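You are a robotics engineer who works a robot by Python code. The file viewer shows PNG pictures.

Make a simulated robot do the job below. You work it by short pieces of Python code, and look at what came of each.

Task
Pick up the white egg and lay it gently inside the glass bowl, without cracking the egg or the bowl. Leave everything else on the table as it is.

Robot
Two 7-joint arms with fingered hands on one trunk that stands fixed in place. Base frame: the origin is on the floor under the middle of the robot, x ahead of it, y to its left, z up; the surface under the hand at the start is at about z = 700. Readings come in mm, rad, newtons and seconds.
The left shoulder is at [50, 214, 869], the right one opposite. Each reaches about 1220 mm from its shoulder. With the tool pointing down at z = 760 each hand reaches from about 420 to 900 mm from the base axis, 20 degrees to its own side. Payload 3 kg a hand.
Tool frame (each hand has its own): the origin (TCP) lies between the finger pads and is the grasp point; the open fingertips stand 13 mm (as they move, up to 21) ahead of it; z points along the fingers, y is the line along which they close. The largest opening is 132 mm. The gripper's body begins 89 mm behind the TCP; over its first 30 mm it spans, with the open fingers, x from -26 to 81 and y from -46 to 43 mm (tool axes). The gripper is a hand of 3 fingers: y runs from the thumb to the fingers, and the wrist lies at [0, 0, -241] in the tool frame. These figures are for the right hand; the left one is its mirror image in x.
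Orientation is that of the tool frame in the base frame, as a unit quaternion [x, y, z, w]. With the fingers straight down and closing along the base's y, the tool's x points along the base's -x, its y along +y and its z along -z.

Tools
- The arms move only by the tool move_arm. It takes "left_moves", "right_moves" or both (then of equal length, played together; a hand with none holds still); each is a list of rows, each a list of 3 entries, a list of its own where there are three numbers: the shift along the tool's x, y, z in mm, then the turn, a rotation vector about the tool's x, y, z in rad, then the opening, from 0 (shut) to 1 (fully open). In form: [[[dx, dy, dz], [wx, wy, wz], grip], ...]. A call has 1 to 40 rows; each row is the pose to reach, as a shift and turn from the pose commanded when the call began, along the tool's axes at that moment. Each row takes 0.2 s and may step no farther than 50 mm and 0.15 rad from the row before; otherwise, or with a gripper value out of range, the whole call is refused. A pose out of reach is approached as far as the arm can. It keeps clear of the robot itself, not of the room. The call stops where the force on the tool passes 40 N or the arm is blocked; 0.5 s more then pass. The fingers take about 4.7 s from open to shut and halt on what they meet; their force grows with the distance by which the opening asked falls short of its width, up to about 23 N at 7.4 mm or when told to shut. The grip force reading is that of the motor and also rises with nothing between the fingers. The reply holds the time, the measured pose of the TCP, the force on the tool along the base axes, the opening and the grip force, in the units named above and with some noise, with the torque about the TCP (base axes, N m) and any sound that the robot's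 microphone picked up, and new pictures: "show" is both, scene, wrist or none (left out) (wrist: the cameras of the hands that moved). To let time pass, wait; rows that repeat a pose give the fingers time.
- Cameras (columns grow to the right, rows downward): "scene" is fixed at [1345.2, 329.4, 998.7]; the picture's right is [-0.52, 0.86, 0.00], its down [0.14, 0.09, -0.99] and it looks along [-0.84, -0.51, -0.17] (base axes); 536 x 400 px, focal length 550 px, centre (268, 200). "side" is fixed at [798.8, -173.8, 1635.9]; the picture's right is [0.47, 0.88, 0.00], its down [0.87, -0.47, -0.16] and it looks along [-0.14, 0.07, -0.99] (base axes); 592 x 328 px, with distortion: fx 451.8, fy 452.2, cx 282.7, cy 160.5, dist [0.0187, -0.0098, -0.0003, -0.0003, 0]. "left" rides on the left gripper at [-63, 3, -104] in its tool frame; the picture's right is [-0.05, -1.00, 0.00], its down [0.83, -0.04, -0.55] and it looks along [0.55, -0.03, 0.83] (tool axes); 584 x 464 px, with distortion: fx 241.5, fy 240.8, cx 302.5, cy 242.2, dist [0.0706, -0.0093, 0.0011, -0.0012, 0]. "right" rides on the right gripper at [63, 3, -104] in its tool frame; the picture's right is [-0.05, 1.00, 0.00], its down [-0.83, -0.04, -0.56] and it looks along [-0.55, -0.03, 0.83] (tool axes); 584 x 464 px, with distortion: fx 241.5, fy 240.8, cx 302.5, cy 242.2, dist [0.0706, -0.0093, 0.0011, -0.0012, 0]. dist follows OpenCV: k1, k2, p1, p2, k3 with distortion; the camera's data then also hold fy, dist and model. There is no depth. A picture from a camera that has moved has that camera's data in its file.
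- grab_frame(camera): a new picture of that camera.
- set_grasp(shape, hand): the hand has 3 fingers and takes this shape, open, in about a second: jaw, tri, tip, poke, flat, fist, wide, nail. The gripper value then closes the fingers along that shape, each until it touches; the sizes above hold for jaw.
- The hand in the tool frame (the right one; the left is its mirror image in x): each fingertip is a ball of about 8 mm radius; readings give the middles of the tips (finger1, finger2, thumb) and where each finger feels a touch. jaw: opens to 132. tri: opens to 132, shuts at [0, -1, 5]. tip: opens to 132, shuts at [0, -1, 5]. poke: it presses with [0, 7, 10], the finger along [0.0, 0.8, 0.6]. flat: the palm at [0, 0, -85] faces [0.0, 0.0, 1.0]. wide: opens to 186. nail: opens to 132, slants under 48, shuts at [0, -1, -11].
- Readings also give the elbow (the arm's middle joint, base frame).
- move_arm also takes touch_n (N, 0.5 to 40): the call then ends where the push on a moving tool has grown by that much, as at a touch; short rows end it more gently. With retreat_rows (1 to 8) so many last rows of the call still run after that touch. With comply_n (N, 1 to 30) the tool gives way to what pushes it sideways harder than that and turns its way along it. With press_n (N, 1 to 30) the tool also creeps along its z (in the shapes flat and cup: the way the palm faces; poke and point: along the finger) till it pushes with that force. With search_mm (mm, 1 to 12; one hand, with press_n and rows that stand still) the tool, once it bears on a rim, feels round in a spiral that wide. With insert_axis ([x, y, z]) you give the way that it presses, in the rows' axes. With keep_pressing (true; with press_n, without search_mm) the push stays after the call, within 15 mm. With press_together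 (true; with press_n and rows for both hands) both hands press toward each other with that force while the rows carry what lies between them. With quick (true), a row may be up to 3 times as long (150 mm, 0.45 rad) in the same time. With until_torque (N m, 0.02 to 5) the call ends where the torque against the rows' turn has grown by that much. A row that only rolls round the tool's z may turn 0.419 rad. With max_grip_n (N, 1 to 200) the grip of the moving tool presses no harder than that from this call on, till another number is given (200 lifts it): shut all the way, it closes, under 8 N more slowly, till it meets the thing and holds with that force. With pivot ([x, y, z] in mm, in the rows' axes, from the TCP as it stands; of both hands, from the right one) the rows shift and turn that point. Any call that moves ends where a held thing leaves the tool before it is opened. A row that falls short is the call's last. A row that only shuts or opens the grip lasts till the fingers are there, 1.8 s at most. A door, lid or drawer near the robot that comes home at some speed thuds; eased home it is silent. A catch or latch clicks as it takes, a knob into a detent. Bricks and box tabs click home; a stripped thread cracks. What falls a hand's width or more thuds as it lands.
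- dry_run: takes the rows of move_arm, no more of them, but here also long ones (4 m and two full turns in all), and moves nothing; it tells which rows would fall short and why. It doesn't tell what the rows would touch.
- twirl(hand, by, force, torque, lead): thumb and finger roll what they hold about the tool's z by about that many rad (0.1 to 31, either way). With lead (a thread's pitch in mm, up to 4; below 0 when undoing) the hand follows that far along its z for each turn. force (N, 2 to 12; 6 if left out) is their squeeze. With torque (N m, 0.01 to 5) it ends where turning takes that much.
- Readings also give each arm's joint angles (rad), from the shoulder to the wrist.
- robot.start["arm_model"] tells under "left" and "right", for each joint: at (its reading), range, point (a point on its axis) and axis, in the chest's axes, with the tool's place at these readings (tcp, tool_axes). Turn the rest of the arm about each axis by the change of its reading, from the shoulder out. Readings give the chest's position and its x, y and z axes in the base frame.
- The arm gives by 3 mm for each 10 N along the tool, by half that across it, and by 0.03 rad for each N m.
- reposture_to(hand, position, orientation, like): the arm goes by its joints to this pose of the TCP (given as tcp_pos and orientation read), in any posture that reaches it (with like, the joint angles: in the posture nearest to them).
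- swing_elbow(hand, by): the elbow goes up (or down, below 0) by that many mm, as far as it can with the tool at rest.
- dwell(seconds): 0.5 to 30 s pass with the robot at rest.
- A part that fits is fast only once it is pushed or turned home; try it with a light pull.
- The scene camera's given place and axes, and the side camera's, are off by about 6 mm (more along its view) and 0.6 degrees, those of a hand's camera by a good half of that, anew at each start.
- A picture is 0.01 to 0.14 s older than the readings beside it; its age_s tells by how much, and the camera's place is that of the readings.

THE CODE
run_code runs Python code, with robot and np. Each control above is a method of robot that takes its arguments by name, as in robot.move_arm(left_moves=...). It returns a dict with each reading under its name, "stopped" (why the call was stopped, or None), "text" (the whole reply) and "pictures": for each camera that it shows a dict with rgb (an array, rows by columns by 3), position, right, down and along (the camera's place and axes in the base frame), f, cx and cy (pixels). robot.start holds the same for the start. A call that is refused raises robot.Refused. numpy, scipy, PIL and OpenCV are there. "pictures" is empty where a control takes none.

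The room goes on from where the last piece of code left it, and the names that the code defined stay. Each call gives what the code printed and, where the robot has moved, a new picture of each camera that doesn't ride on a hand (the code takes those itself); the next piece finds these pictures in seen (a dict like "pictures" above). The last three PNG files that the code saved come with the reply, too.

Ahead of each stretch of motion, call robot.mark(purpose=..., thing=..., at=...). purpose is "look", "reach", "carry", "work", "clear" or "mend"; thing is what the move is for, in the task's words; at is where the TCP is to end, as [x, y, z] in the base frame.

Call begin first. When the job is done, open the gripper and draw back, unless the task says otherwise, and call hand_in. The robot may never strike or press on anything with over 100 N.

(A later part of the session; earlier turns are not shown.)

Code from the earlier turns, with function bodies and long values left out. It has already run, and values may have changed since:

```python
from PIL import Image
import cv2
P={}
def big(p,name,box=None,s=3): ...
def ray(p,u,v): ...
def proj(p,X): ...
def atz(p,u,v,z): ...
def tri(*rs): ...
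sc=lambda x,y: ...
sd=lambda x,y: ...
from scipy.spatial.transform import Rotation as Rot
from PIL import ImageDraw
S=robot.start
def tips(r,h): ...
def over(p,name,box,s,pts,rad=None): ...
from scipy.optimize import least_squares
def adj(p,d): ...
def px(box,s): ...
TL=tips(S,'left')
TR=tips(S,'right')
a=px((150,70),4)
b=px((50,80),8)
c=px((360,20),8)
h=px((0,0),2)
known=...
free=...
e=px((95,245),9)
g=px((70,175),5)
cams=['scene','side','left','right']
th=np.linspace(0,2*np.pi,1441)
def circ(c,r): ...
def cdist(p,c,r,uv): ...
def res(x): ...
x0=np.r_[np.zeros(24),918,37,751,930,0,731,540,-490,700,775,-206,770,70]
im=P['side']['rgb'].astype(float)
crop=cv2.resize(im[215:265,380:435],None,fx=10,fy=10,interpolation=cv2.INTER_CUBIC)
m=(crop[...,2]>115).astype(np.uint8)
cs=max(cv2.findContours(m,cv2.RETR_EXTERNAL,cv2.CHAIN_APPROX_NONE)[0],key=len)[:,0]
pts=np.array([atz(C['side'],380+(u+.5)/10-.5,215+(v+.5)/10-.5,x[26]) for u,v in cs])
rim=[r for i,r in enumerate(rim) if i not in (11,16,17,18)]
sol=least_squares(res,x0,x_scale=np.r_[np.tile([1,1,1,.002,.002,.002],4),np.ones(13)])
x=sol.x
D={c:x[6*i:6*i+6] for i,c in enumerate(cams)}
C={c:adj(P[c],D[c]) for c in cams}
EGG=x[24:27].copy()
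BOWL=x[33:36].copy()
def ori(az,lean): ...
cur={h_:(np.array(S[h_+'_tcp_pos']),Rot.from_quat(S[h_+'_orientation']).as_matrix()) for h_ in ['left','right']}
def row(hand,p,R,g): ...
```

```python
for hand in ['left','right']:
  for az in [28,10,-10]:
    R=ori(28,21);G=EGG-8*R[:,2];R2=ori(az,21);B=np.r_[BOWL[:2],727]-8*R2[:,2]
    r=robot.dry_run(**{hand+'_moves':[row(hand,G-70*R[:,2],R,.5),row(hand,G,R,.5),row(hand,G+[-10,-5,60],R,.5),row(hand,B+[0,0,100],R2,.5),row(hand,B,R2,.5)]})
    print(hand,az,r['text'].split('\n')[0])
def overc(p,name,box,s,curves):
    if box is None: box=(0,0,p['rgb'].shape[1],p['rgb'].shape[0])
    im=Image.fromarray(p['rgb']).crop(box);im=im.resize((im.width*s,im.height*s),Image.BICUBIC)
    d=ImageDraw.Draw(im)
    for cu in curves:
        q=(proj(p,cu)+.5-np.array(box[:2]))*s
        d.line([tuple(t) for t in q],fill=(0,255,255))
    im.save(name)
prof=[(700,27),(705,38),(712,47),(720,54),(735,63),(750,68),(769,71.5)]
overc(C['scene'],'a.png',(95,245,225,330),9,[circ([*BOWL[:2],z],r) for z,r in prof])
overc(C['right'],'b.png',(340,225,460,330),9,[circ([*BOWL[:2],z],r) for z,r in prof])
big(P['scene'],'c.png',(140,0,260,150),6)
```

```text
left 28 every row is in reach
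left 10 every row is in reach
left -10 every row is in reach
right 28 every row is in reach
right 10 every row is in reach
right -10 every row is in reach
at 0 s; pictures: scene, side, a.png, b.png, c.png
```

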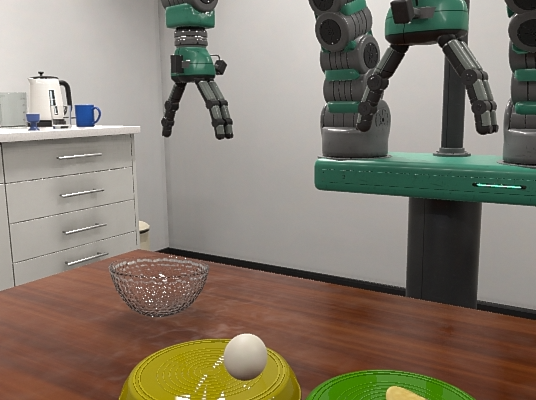

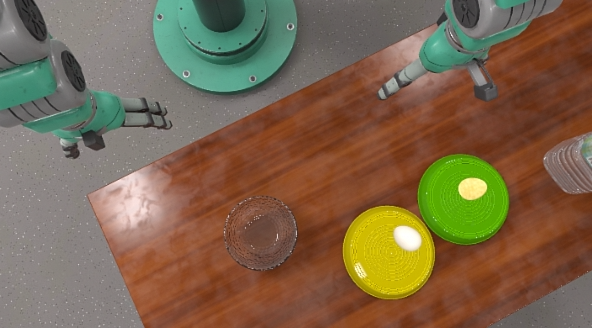

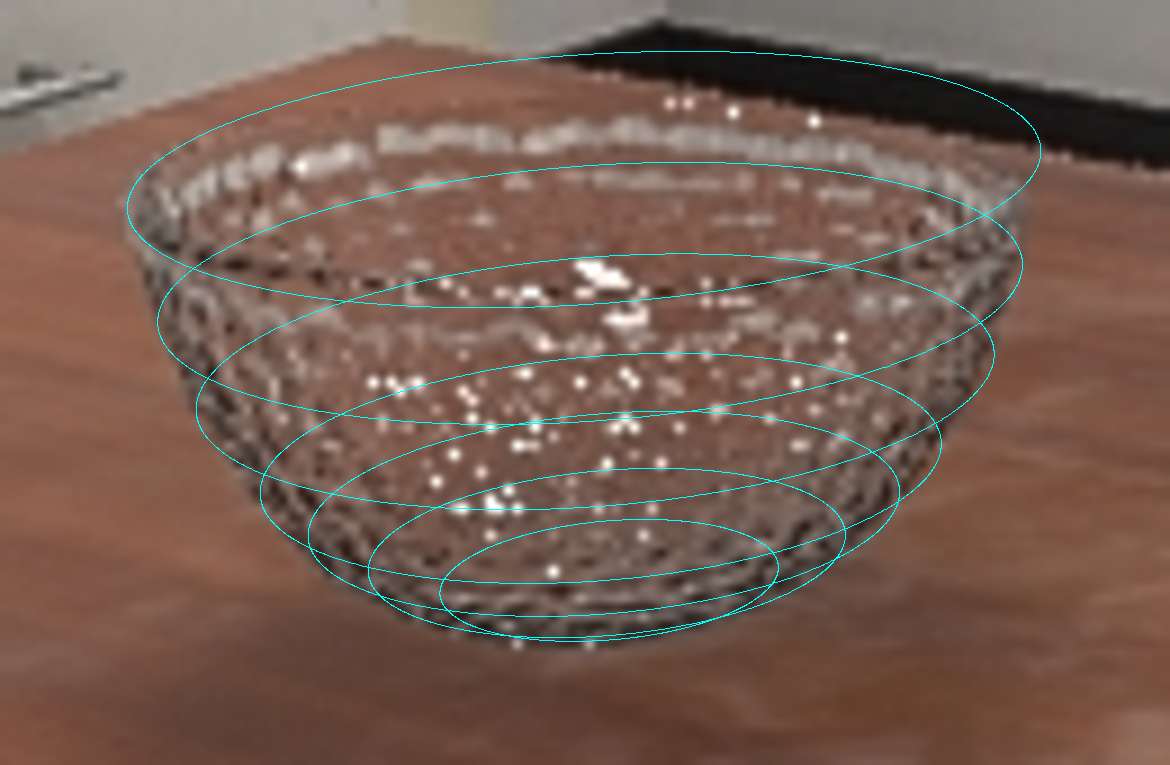

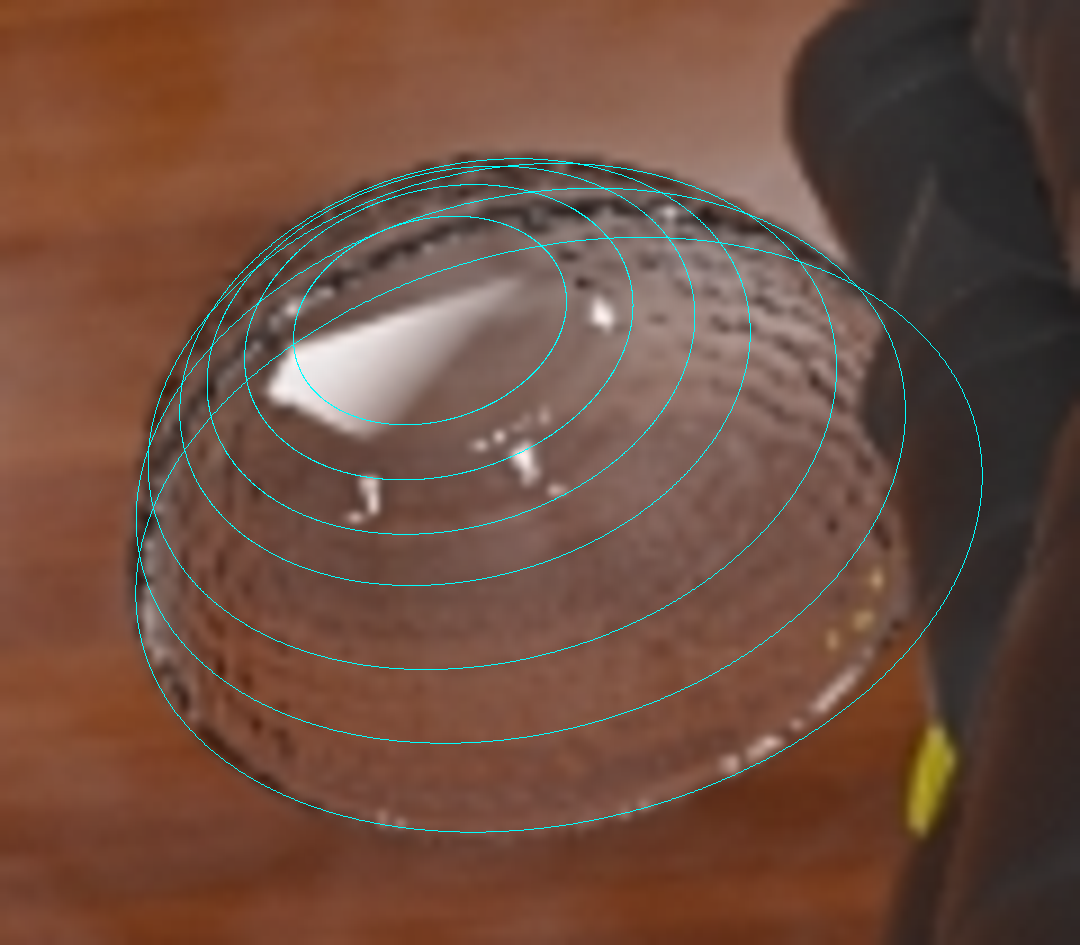

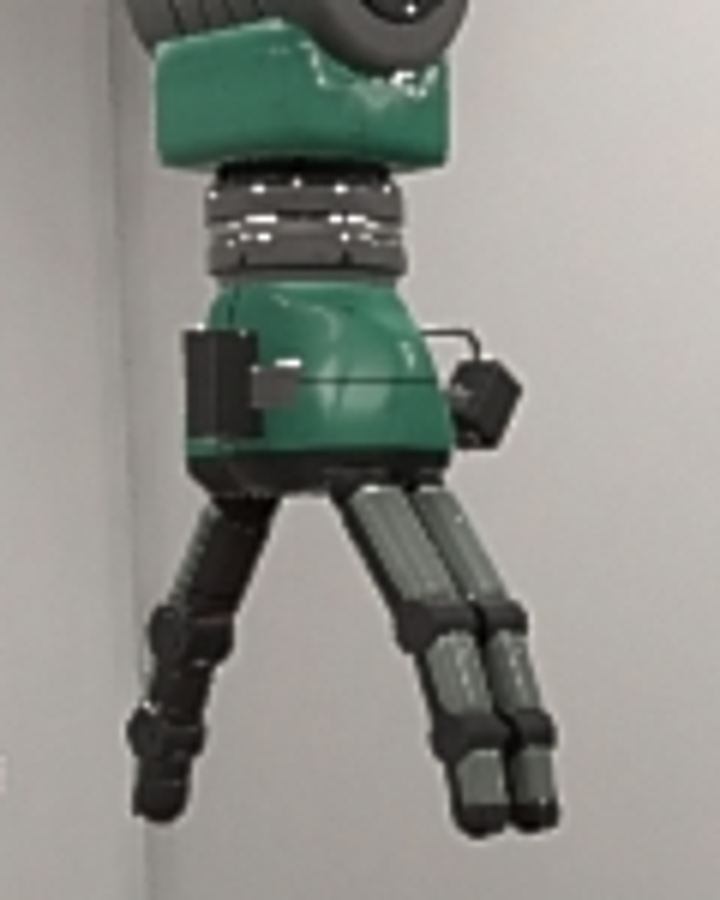

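```python
k=px((340,225),9)
rim=[('side',g(770,295)),('side',g(1137,288)),('side',g(955,104)),('side',g(955,477)),('side',g(826,160)),('side',g(1085,420)),('side',g(1086,160)),('side',g(824,422)),
('scene',e(128,207)),('scene',e(1025,200)),('scene',e(590,296)),('scene',e(300,273)),('scene',e(850,273)),('scene',e(680,103)),('scene',e(815,121)),('scene',e(235,138)),
('right',k(135,600)),('right',k(175,715)),('right',k(390,826)),('right',k(640,812)),('right',k(835,703)),('right',k(600,203)),('right',k(400,245)),('right',k(280,322))]
def circ(c,r,t=(0,0)):
    return np.array(c)+(r*np.c_[np.cos(th),np.sin(th),0*th])@Rot.from_rotvec([t[0],t[1],0]).as_matrix().T
def cdist(p,c,r,uv,t=(0,0)):
    q=proj(p,circ(c,r,t));i=np.argmin(((q[:-1]-uv)**2).sum(1));t=q[i+1]-q[i];t/=np.linalg.norm(t)
    d=uv-q[i];return t[0]*d[1]-t[1]*d[0]
def res(x):
    C={c:adj(P[c],x[6*i:6*i+6]) for i,c in enumerate(cams)}
    r=[]
    for i,c in enumerate(cams):
        k=1 if i<2 else .55
        r+=list(x[6*i:6*i+3]/(np.array([4,4,7])*k))+list(x[6*i+3:6*i+6]/(.008*k))
    for c,X,uv,s in known: r+=list((proj(C[c],X)[0]-uv)/s)
    for j,(n,ob) in enumerate(free.items()):
        for c,uv,s in ob: r+=list((proj(C[c],x[24+3*j:27+3*j])[0]-uv)/s)
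    for c,uv in rim: r.append(cdist(C[c],x[33:36],x[36],uv,x[37:39])/1.)
    return np.array(r)
sol=least_squares(res,np.r_[x,0,0],x_scale=np.r_[np.tile([1,1,1,.002,.002,.002],4),np.ones(13),.01,.01])
x=sol.x;print(x[:24].reshape(4,6));print(x[24:36].reshape(4,3),x[36:]);print(sol.fun[-24:])
D={c:x[6*i:6*i+6] for i,c in enumerate(cams)}
C={c:adj(P[c],D[c]) for c in cams}
EGG=x[24:27].copy();BOWL=x[33:36].copy();RB=x[36];TB=x[37:39]
nb=Rot.from_rotvec([*TB,0]).as_matrix()[:,2]
cur_=[circ(BOWL+nb*(z-769),r,TB) for z,r in prof]
overc(C['scene'],'a.png',(95,245,225,330),9,cur_)
overc(C['right'],'b.png',(340,225,460,330),9,cur_)
overc(C['side'],'c.png',(215,188,305,278),10,[cur_[0],cur_[-1]])
```

```text
[[-3.951  3.603  9.708 -0.005 -0.009  0.01 ]
 [-1.802 -1.188 -1.62   0.007 -0.003  0.001]
 [ 1.439 -5.115  0.01   0.003  0.001 -0.001]
 [-1.709  1.349 -3.73  -0.001 -0.     0.001]]
[[ 915.801   32.496  745.943]
 [ 927.535   -5.078  726.478]
 [ 530.323 -496.604  698.534]
 [ 771.057 -212.502  765.581]] [70.219 -0.006 -0.096]
[-0.035 -0.057  0.086  0.108 -0.171  0.255 -0.105 -0.372  0.07   0.034  0.087 -0.186 -0.28   0.34  -0.293 -0.16  -0.005  0.718 -0.404 -0.048 -0.108
  0.44   0.252 -0.626]
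at 0 s; pictures: a.png, b.png, c.png
```

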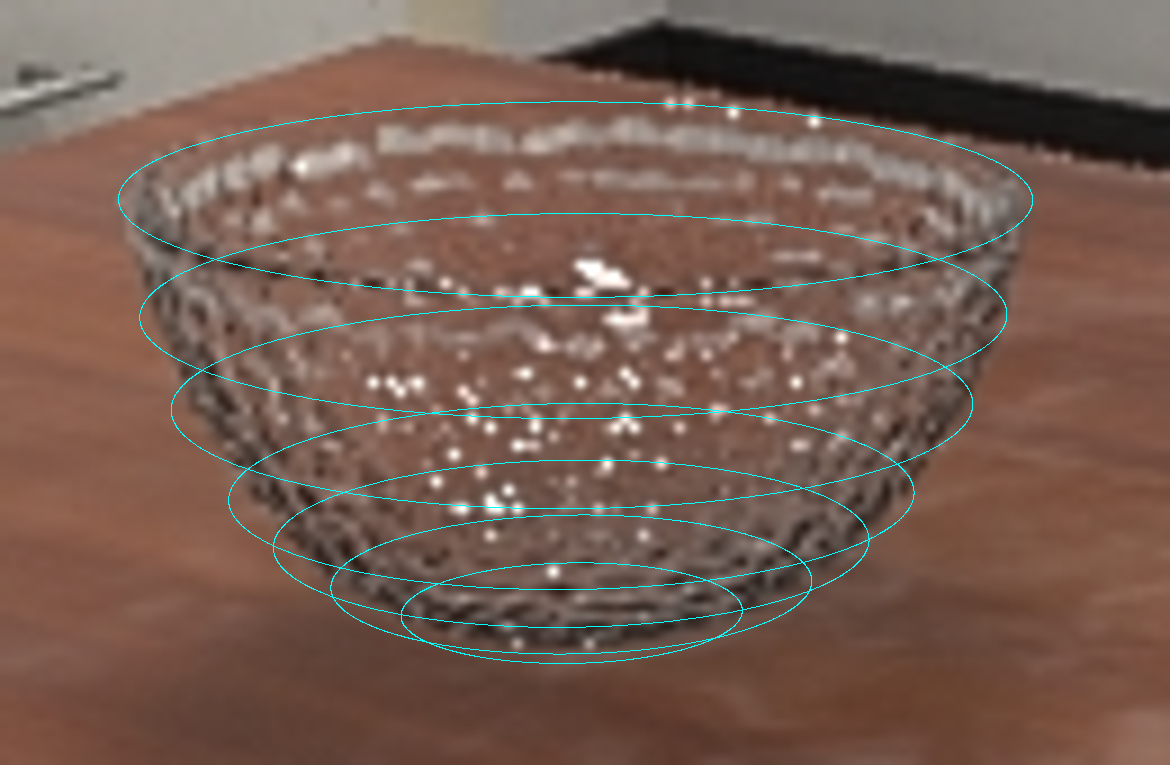

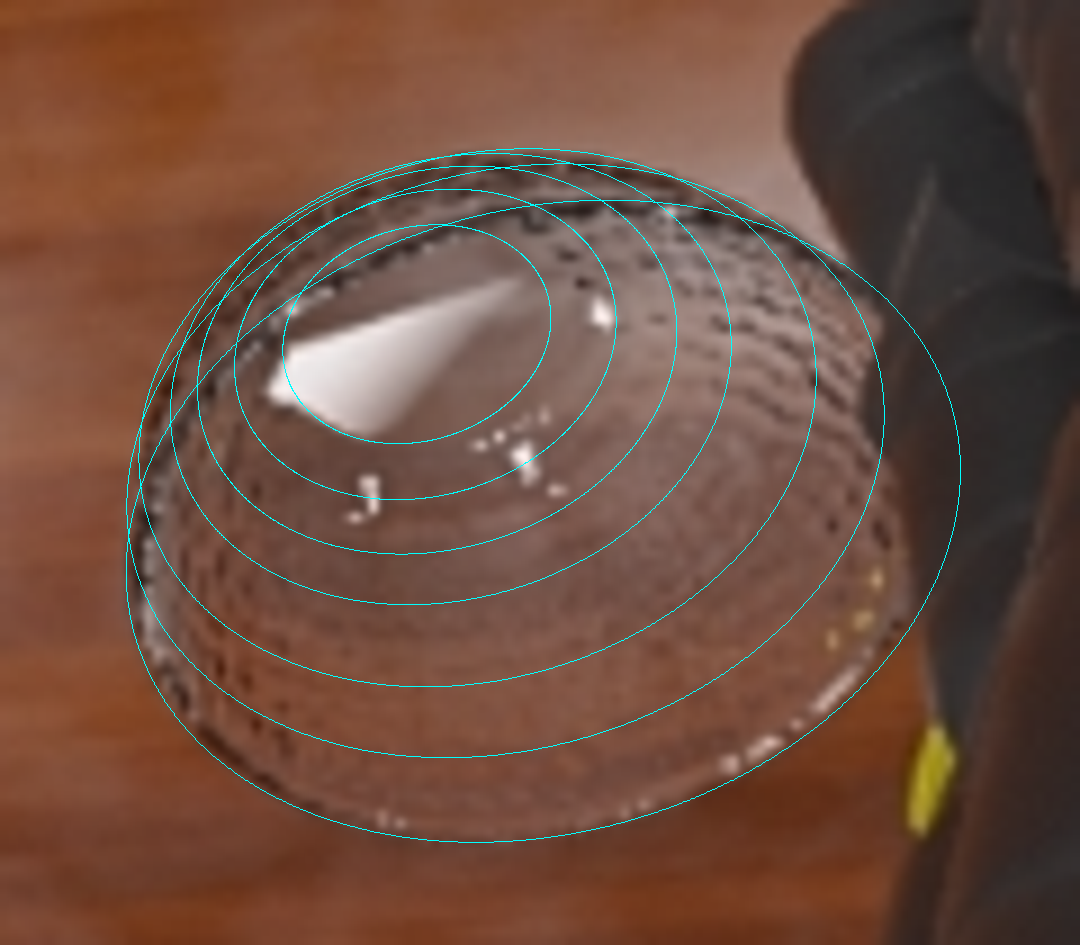

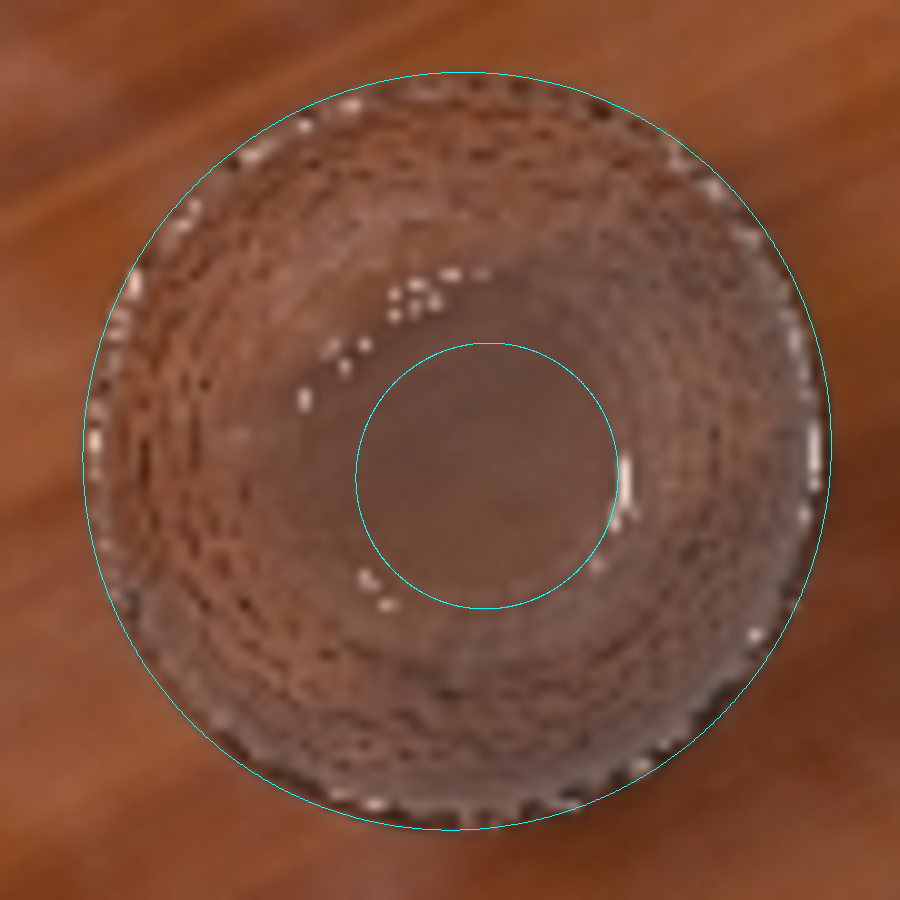

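```python
from scipy.spatial.transform import Slerp
def sm(t): return t*t*(3-2*t)
def plan(hand,ctrl,R1,g0,g1,n,gf=1.0):
    p0,R0=cur[hand];pts=np.array([p0]+list(ctrl),float)
    sl=Slerp([0,1],Rot.from_matrix([R0,R1]));out=[]
    for i in range(1,n+1):
        s=sm(i/n);q=pts.copy()
        while len(q)>1:q=q[:-1]*(1-s)+q[1:]*s
        out.append((q[0],sl(s).as_matrix(),g0+(g1-g0)*min(1,i/n/gf)))
    return out
def go(hand,poses,**kw):
    r=robot.move_arm(**{hand+'_moves':[row(hand,*q) for q in poses]},**kw)
    if r['stopped']: cur[hand]=(np.array(r[hand+'_tcp_pos']),Rot.from_quat(r[hand+'_orientation']).as_matrix())
    else: cur[hand]=(np.array(poses[-1][0]),poses[-1][1])
    print(r['text']);return r
def dry(hand,poses):
    t=robot.dry_run(**{hand+'_moves':[row(hand,*q) for q in poses]})['text'];print(t);return t.startswith('every row')
RG=ori(28,21);G=EGG-11*RG[:,2];pre=G-60*RG[:,2]
pl=plan('left',[pre-70*RG[:,2]+[-25,10,0],pre],RG,1,.52,15,.85)
if dry('left',pl):
    robot.mark(purpose='reach',thing='white egg',at=list(map(float,G)))
    r1=go('left',pl,show='wrist')
    print(pre)
    W1=robot.grab_frame(camera='left')['pictures']['left']
    over(adj(W1,D['left']),'a.png',None,2,list(tips(r1,'left'))+[EGG],8)
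```

```text
every row is in reach
left fingertips at the last pose, as now bent (base frame): [[870.0, 92.0, 812.0], [850.0, 82.0, 804.0], [930.0, -45.0, 809.0]]
clock: 3.5
left_tcp_pos: [892.9, 22.0, 813.9]
left_orientation: [-0.238, 0.954, 0.046, 0.176]
left_ft_force: [0.4, -0.4, 0.5]
left_ft_torque: [0.0, 0.0, 0.03]
left_grip_width: 68.0
left_grip_force: 0.1
left_shape: jaw
left_fingertips: [[-12.3, 41.0, 5.1], [11.9, 41.5, 5.1], [-0.4, -43.1, 4.3]]
left_joint angles: [-0.22, 0.466, -0.073, 0.042, -0.257, 0.445, 2.457]
left_elbow: [568.3, 49.3, 1125.8]
right_tcp_pos: [538.1, -329.4, 946.8]
right_orientation: [0.053, 0.999, 0.0, 0.0]
right_ft_force: [-0.5, 0.2, 0.1]
right_ft_torque: [0.02, -0.01, -0.01]
right_grip_width: 131.7
right_grip_force: 0.0
right_shape: jaw
right_fingertips: [[12.0, 74.1, 5.2], [-11.9, 74.9, 5.1], [0.5, -74.9, 4.3]]
right_joint angles: [0.195, 0.117, 0.044, 0.436, -0.094, 0.349, -1.642]
right_elbow: [343.0, -290.9, 1388.5]
left joints allow a turn about the tool's z of: [5.411, -0.698]
chest position: [0.2, 1.0, 953.1]
chest axes: [[1.0, 0.0, 0.0], [0.0, 1.0, 0.0], [0.0, 0.0, 1.0]]
[893.335  20.55  812.227]
at 4 s; pictures: scene, side, a.png
```

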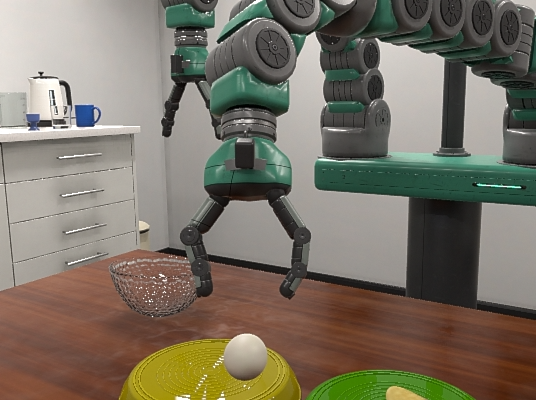

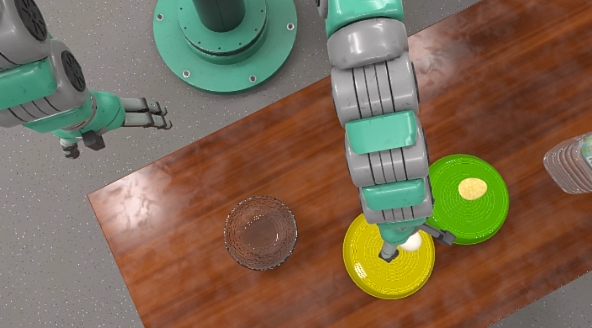

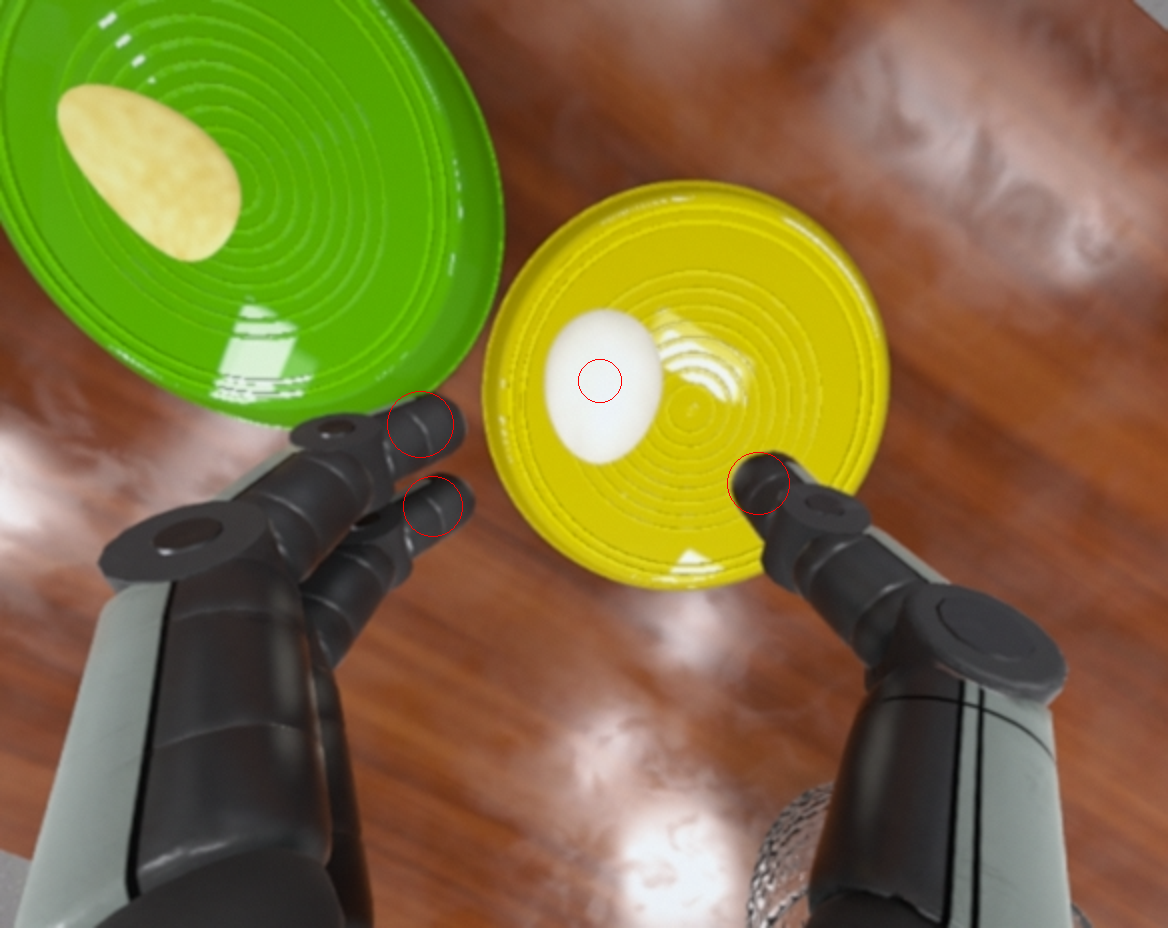

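```python
S1=seen['scene']
over(adj(S1,D['scene']),'a.png',(170,180,330,400),5,list(tips(r1,'left'))+[EGG],8)
def outline(p,box,thr=115,s=6):
    im=p['rgb'].astype(float)
    crop=cv2.resize(im[box[1]:box[3],box[0]:box[2]],None,fx=s,fy=s,interpolation=cv2.INTER_CUBIC)
    m=(crop[...,2]>thr).astype(np.uint8) if thr>1 else (crop[...,2]/(crop[...,0]+1)>thr).astype(np.uint8)
    cs=max(cv2.findContours(m,cv2.RETR_EXTERNAL,cv2.CHAIN_APPROX_NONE)[0],key=cv2.contourArea)[:,0]
    return (cs+.5)/s-.5+np.array(box[:2])
oW=outline(W1,(265,148,338,238),.5);oS=outline(P['scene'],(215,325,275,388),.45)
for p,o,nm,box in [(W1,oW,'b.png',(255,140,355,245)),(P['scene'],oS,'c.png',(205,315,285,395))]:
    im=Image.fromarray(p['rgb']).crop(box);im=im.resize((im.width*8,im.height*8),Image.BICUBIC)
    ImageDraw.Draw(im).line([tuple(t) for t in (o+.5-np.array(box[:2]))*8],fill=(255,0,0));im.save(nm)
```

```text
at 4 s; pictures: a.png, b.png, c.png
```

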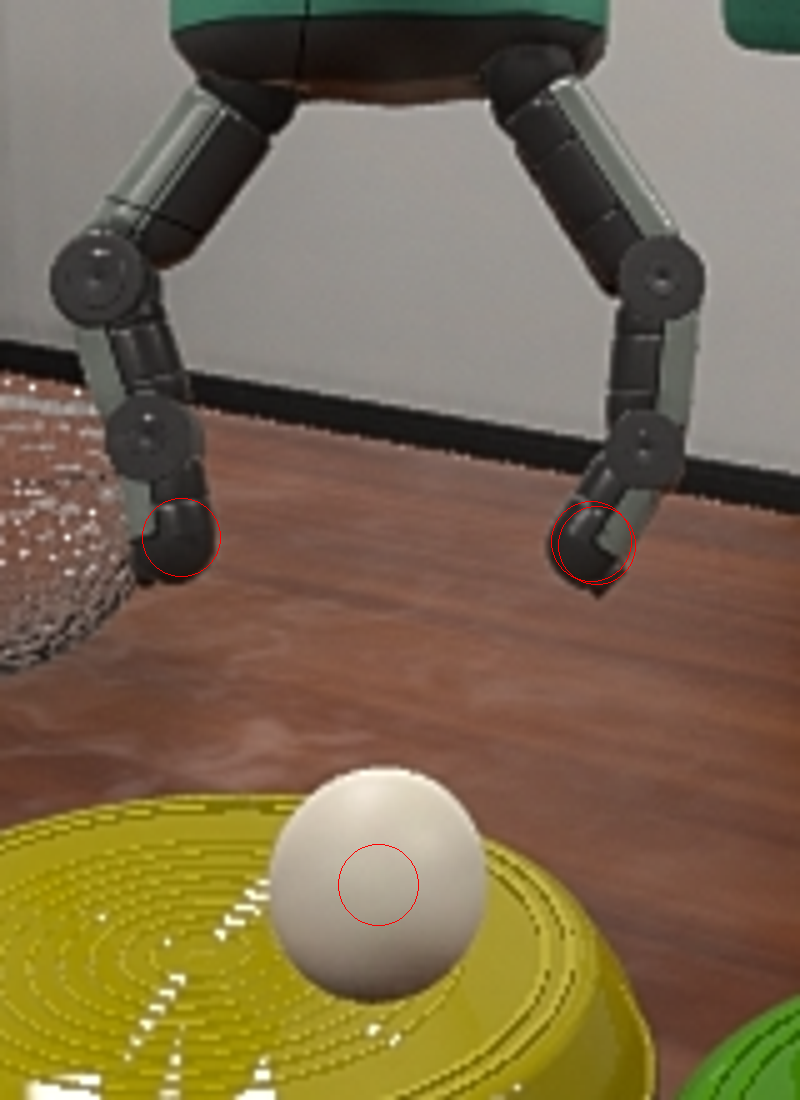

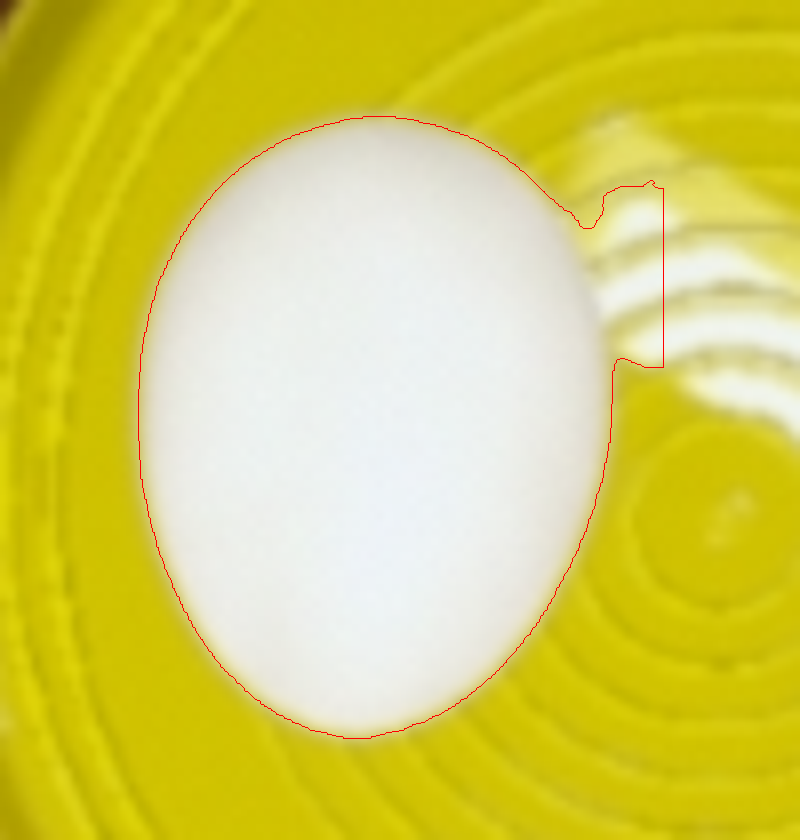

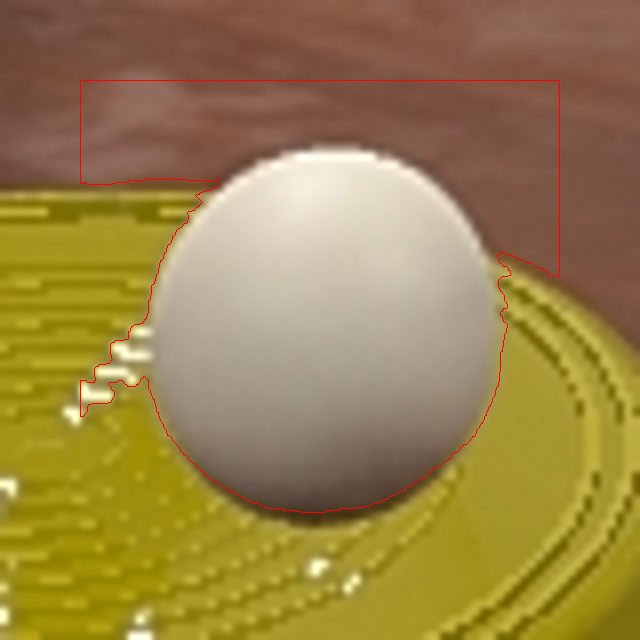

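```python
T1=tips(r1,'left');a2=px((170,180),5)
def res2(x):
    r=list(res(x));cs=adj(S1,x[0:6]);cw=adj(W1,x[12:18])
    r+=list((proj(cs,T1[2])[0]-a2(176,544))/.7)+list((proj(cs,T1[0])[0]-a2(587,545))/.7)
    r+=list((proj(cw,T1[2])[0]-h(763,483))/1.5)+list((proj(cw,T1[0])[0]-h(430,424))/1.5)+list((proj(cw,T1[1])[0]-h(443,504))/1.5)
    r+=list((proj(cw,x[24:27])[0]-[301.4,192.])/.7)+list((proj(cw,x[27:30])[0]-h(690,411))/1.)
    return np.array(r)
sol2=least_squares(res2,x,x_scale=np.r_[np.tile([1,1,1,.002,.002,.002],4),np.ones(13),.01,.01])
x=sol2.x;print(x[24:36].reshape(4,3),x[36:]);print(sol2.fun[-14:])
D={c:x[6*i:6*i+6] for i,c in enumerate(cams)}
C={c:adj(P[c],D[c]) for c in cams}
assert np.linalg.norm(x[24:27]-EGG)<4
EGG=x[24:27].copy();BOWL=x[33:36].copy();TB=x[37:39]
ax=np.array([np.cos(np.radians(28)),np.sin(np.radians(28)),0])
G=EGG+0.7*ax+[0,0,-1.2]-RG@np.array([0,-.3,4.7])
off=np.array(r1['left_tcp_pos'])-pre;print('G',G,'off',off)
pl=plan('left',[G-0.5*off],RG,.52,.46,10)
if dry('left',pl):
    robot.mark(purpose='reach',thing='white egg',at=list(map(float,G)))
    r2=go('left',pl,touch_n=3)
    W2=robot.grab_frame(camera='left')['pictures']['left'];S2=robot.grab_frame(camera='scene')['pictures']['scene']
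    over(adj(W2,D['left']),'a.png',None,2,list(tips(r2,'left'))+[EGG],8)
    over(adj(S2,D['scene']),'b.png',(170,250,330,400),6,list(tips(r2,'left'))+[EGG],8)
    print(tips(r2,'left'))
```

```text
[[ 914.43    31.878  746.42 ]
 [ 924.507   -5.817  726.208]
 [ 530.151 -496.39   699.162]
 [ 770.229 -212.558  766.179]] [70.069 -0.006 -0.097]
[ 0.426 -0.509  0.479  0.305 -0.019 -0.016 -1.186  0.048 -1.555  0.566 -0.822  0.095  0.601 -0.393]
G [913.42   31.681 749.607] off [-0.435  1.45   1.673]
every row is in reach
left fingertips at the last pose, as now bent (base frame): [[906.0, 74.0, 749.0], [886.0, 64.0, 740.0], [935.0, -6.0, 746.0]]
clock: 6.9
left_tcp_pos: [913.1, 31.1, 748.7]
left_orientation: [-0.238, 0.954, 0.046, 0.176]
left_ft_force: [0.1, -0.8, 0.3]
left_ft_torque: [0.01, 0.04, 0.0]
left_grip_width: 61.8
left_grip_force: 0.1
left_shape: jaw
left_fingertips: [[-12.3, 39.2, 5.4], [12.3, 39.0, 4.5], [0.4, -39.8, 3.8]]
left_joint angles: [-0.22, 0.531, -0.059, -0.017, -0.276, 0.457, 2.421]
left_elbow: [583.8, 50.3, 1054.7]
right_tcp_pos: [538.1, -329.4, 946.8]
right_orientation: [0.053, 0.999, 0.0, 0.0]
right_ft_force: [-0.5, 0.1, -0.3]
right_ft_torque: [0.03, 0.0, -0.02]
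right_grip_width: 131.7
right_grip_force: 0.1
right_shape: jaw
right_fingertips: [[12.0, 74.1, 5.2], [-11.9, 74.9, 5.1], [0.5, -74.9, 4.3]]
right_joint angles: [0.195, 0.117, 0.044, 0.436, -0.094, 0.349, -1.642]
right_elbow: [343.0, -290.9, 1388.5]
left joints allow a turn about the tool's z of: [5.411, -0.698]
chest position: [0.2, 1.0, 953.1]
chest axes: [[1.0, 0.0, 0.0], [0.0, 1.0, 0.0], [0.0, 0.0, 1.0]]
[[906.501  72.006 748.214]
 [886.024  60.901 740.253]
 [932.684  -3.545 744.85 ]]
at 7 s; pictures: scene, side, a.png, b.png
```

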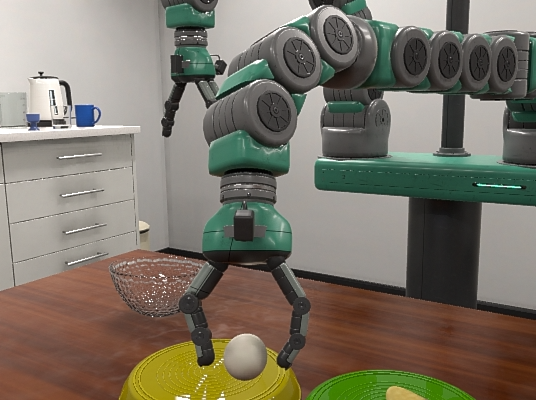

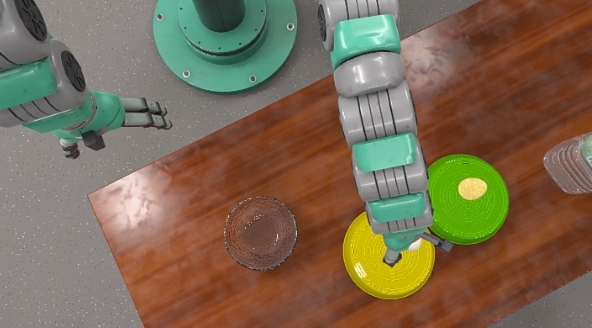

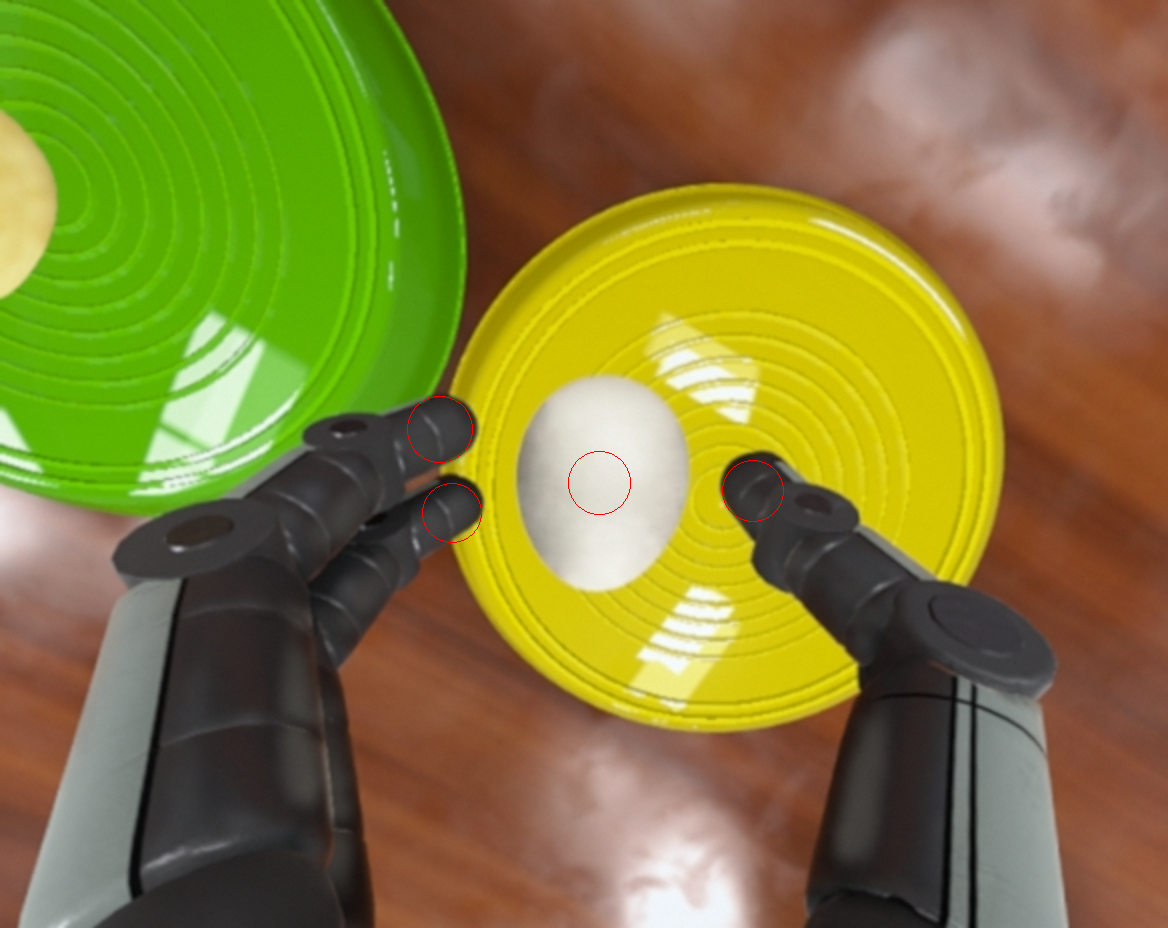

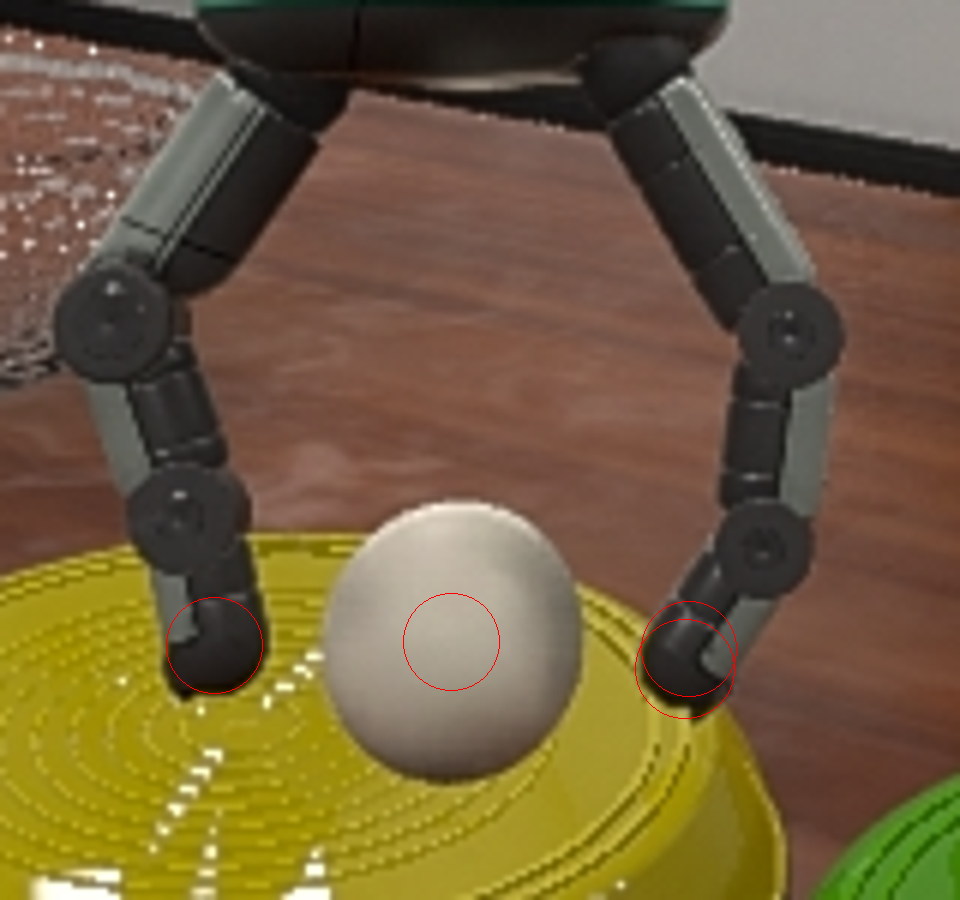

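```python
robot.mark(purpose='reach',thing='white egg',at=list(map(float,G)))
r3=robot.move_arm(left_moves=[[[0,0,0],[0,0,0],0.0]],max_grip_n=5)
print(r3['text'])
def look(r,box=(170,250,330,400),s=6):
    W=robot.grab_frame(camera='left')['pictures']['left'];Sx=robot.grab_frame(camera='scene')['pictures']['scene']
    over(adj(W,D['left']),'a.png',None,2,list(tips(r,'left')),8)
    over(adj(Sx,D['scene']),'b.png',box,s,list(tips(r,'left')),8)
    return W,Sx
W3,S3=look(r3)
```

```text
clock: 8.6
left_tcp_pos: [913.1, 31.0, 748.6]
left_orientation: [-0.238, 0.954, 0.046, 0.176]
left_ft_force: [0.3, -0.6, 0.5]
left_mean force: [-0.06, 0.27, 0.12]
left_ft_torque: [0.0, 0.0, -0.04]
left_grip_width: 35.7
left_grip_force: 4.8
left_shape: jaw
left_fingertips: [[-11.9, 25.9, 5.1], [12.3, 25.7, 5.1], [0.4, -27.5, 4.0]]
left_touch: [[-9.6, 20.1, 5.2], [9.6, 20.7, 5.6], [-0.8, -20.5, 3.7]]
left_joint angles: [-0.222, 0.531, -0.059, -0.017, -0.276, 0.457, 2.421]
left_elbow: [583.8, 50.3, 1054.7]
right_tcp_pos: [538.1, -329.5, 946.9]
right_orientation: [0.053, 0.999, 0.0, 0.0]
right_ft_force: [0.1, -0.2, -0.1]
right_mean force: [-0.11, 0.09, 0.2]
right_ft_torque: [0.0, 0.0, -0.01]
right_grip_width: 131.7
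right_grip_force: 0.1
right_shape: jaw
right_fingertips: [[12.0, 74.1, 5.2], [-11.9, 74.9, 5.1], [0.5, -74.9, 4.3]]
right_joint angles: [0.195, 0.117, 0.044, 0.436, -0.094, 0.349, -1.642]
right_elbow: [343.0, -290.9, 1388.5]
left joints allow a turn about the tool's z of: [5.411, -0.698]
chest position: [0.2, 1.0, 953.1]
chest axes: [[1.0, 0.0, 0.0], [0.0, 1.0, 0.0], [0.0, 0.0, 1.0]]
at 9 s; pictures: scene, side, a.png, b.png
```

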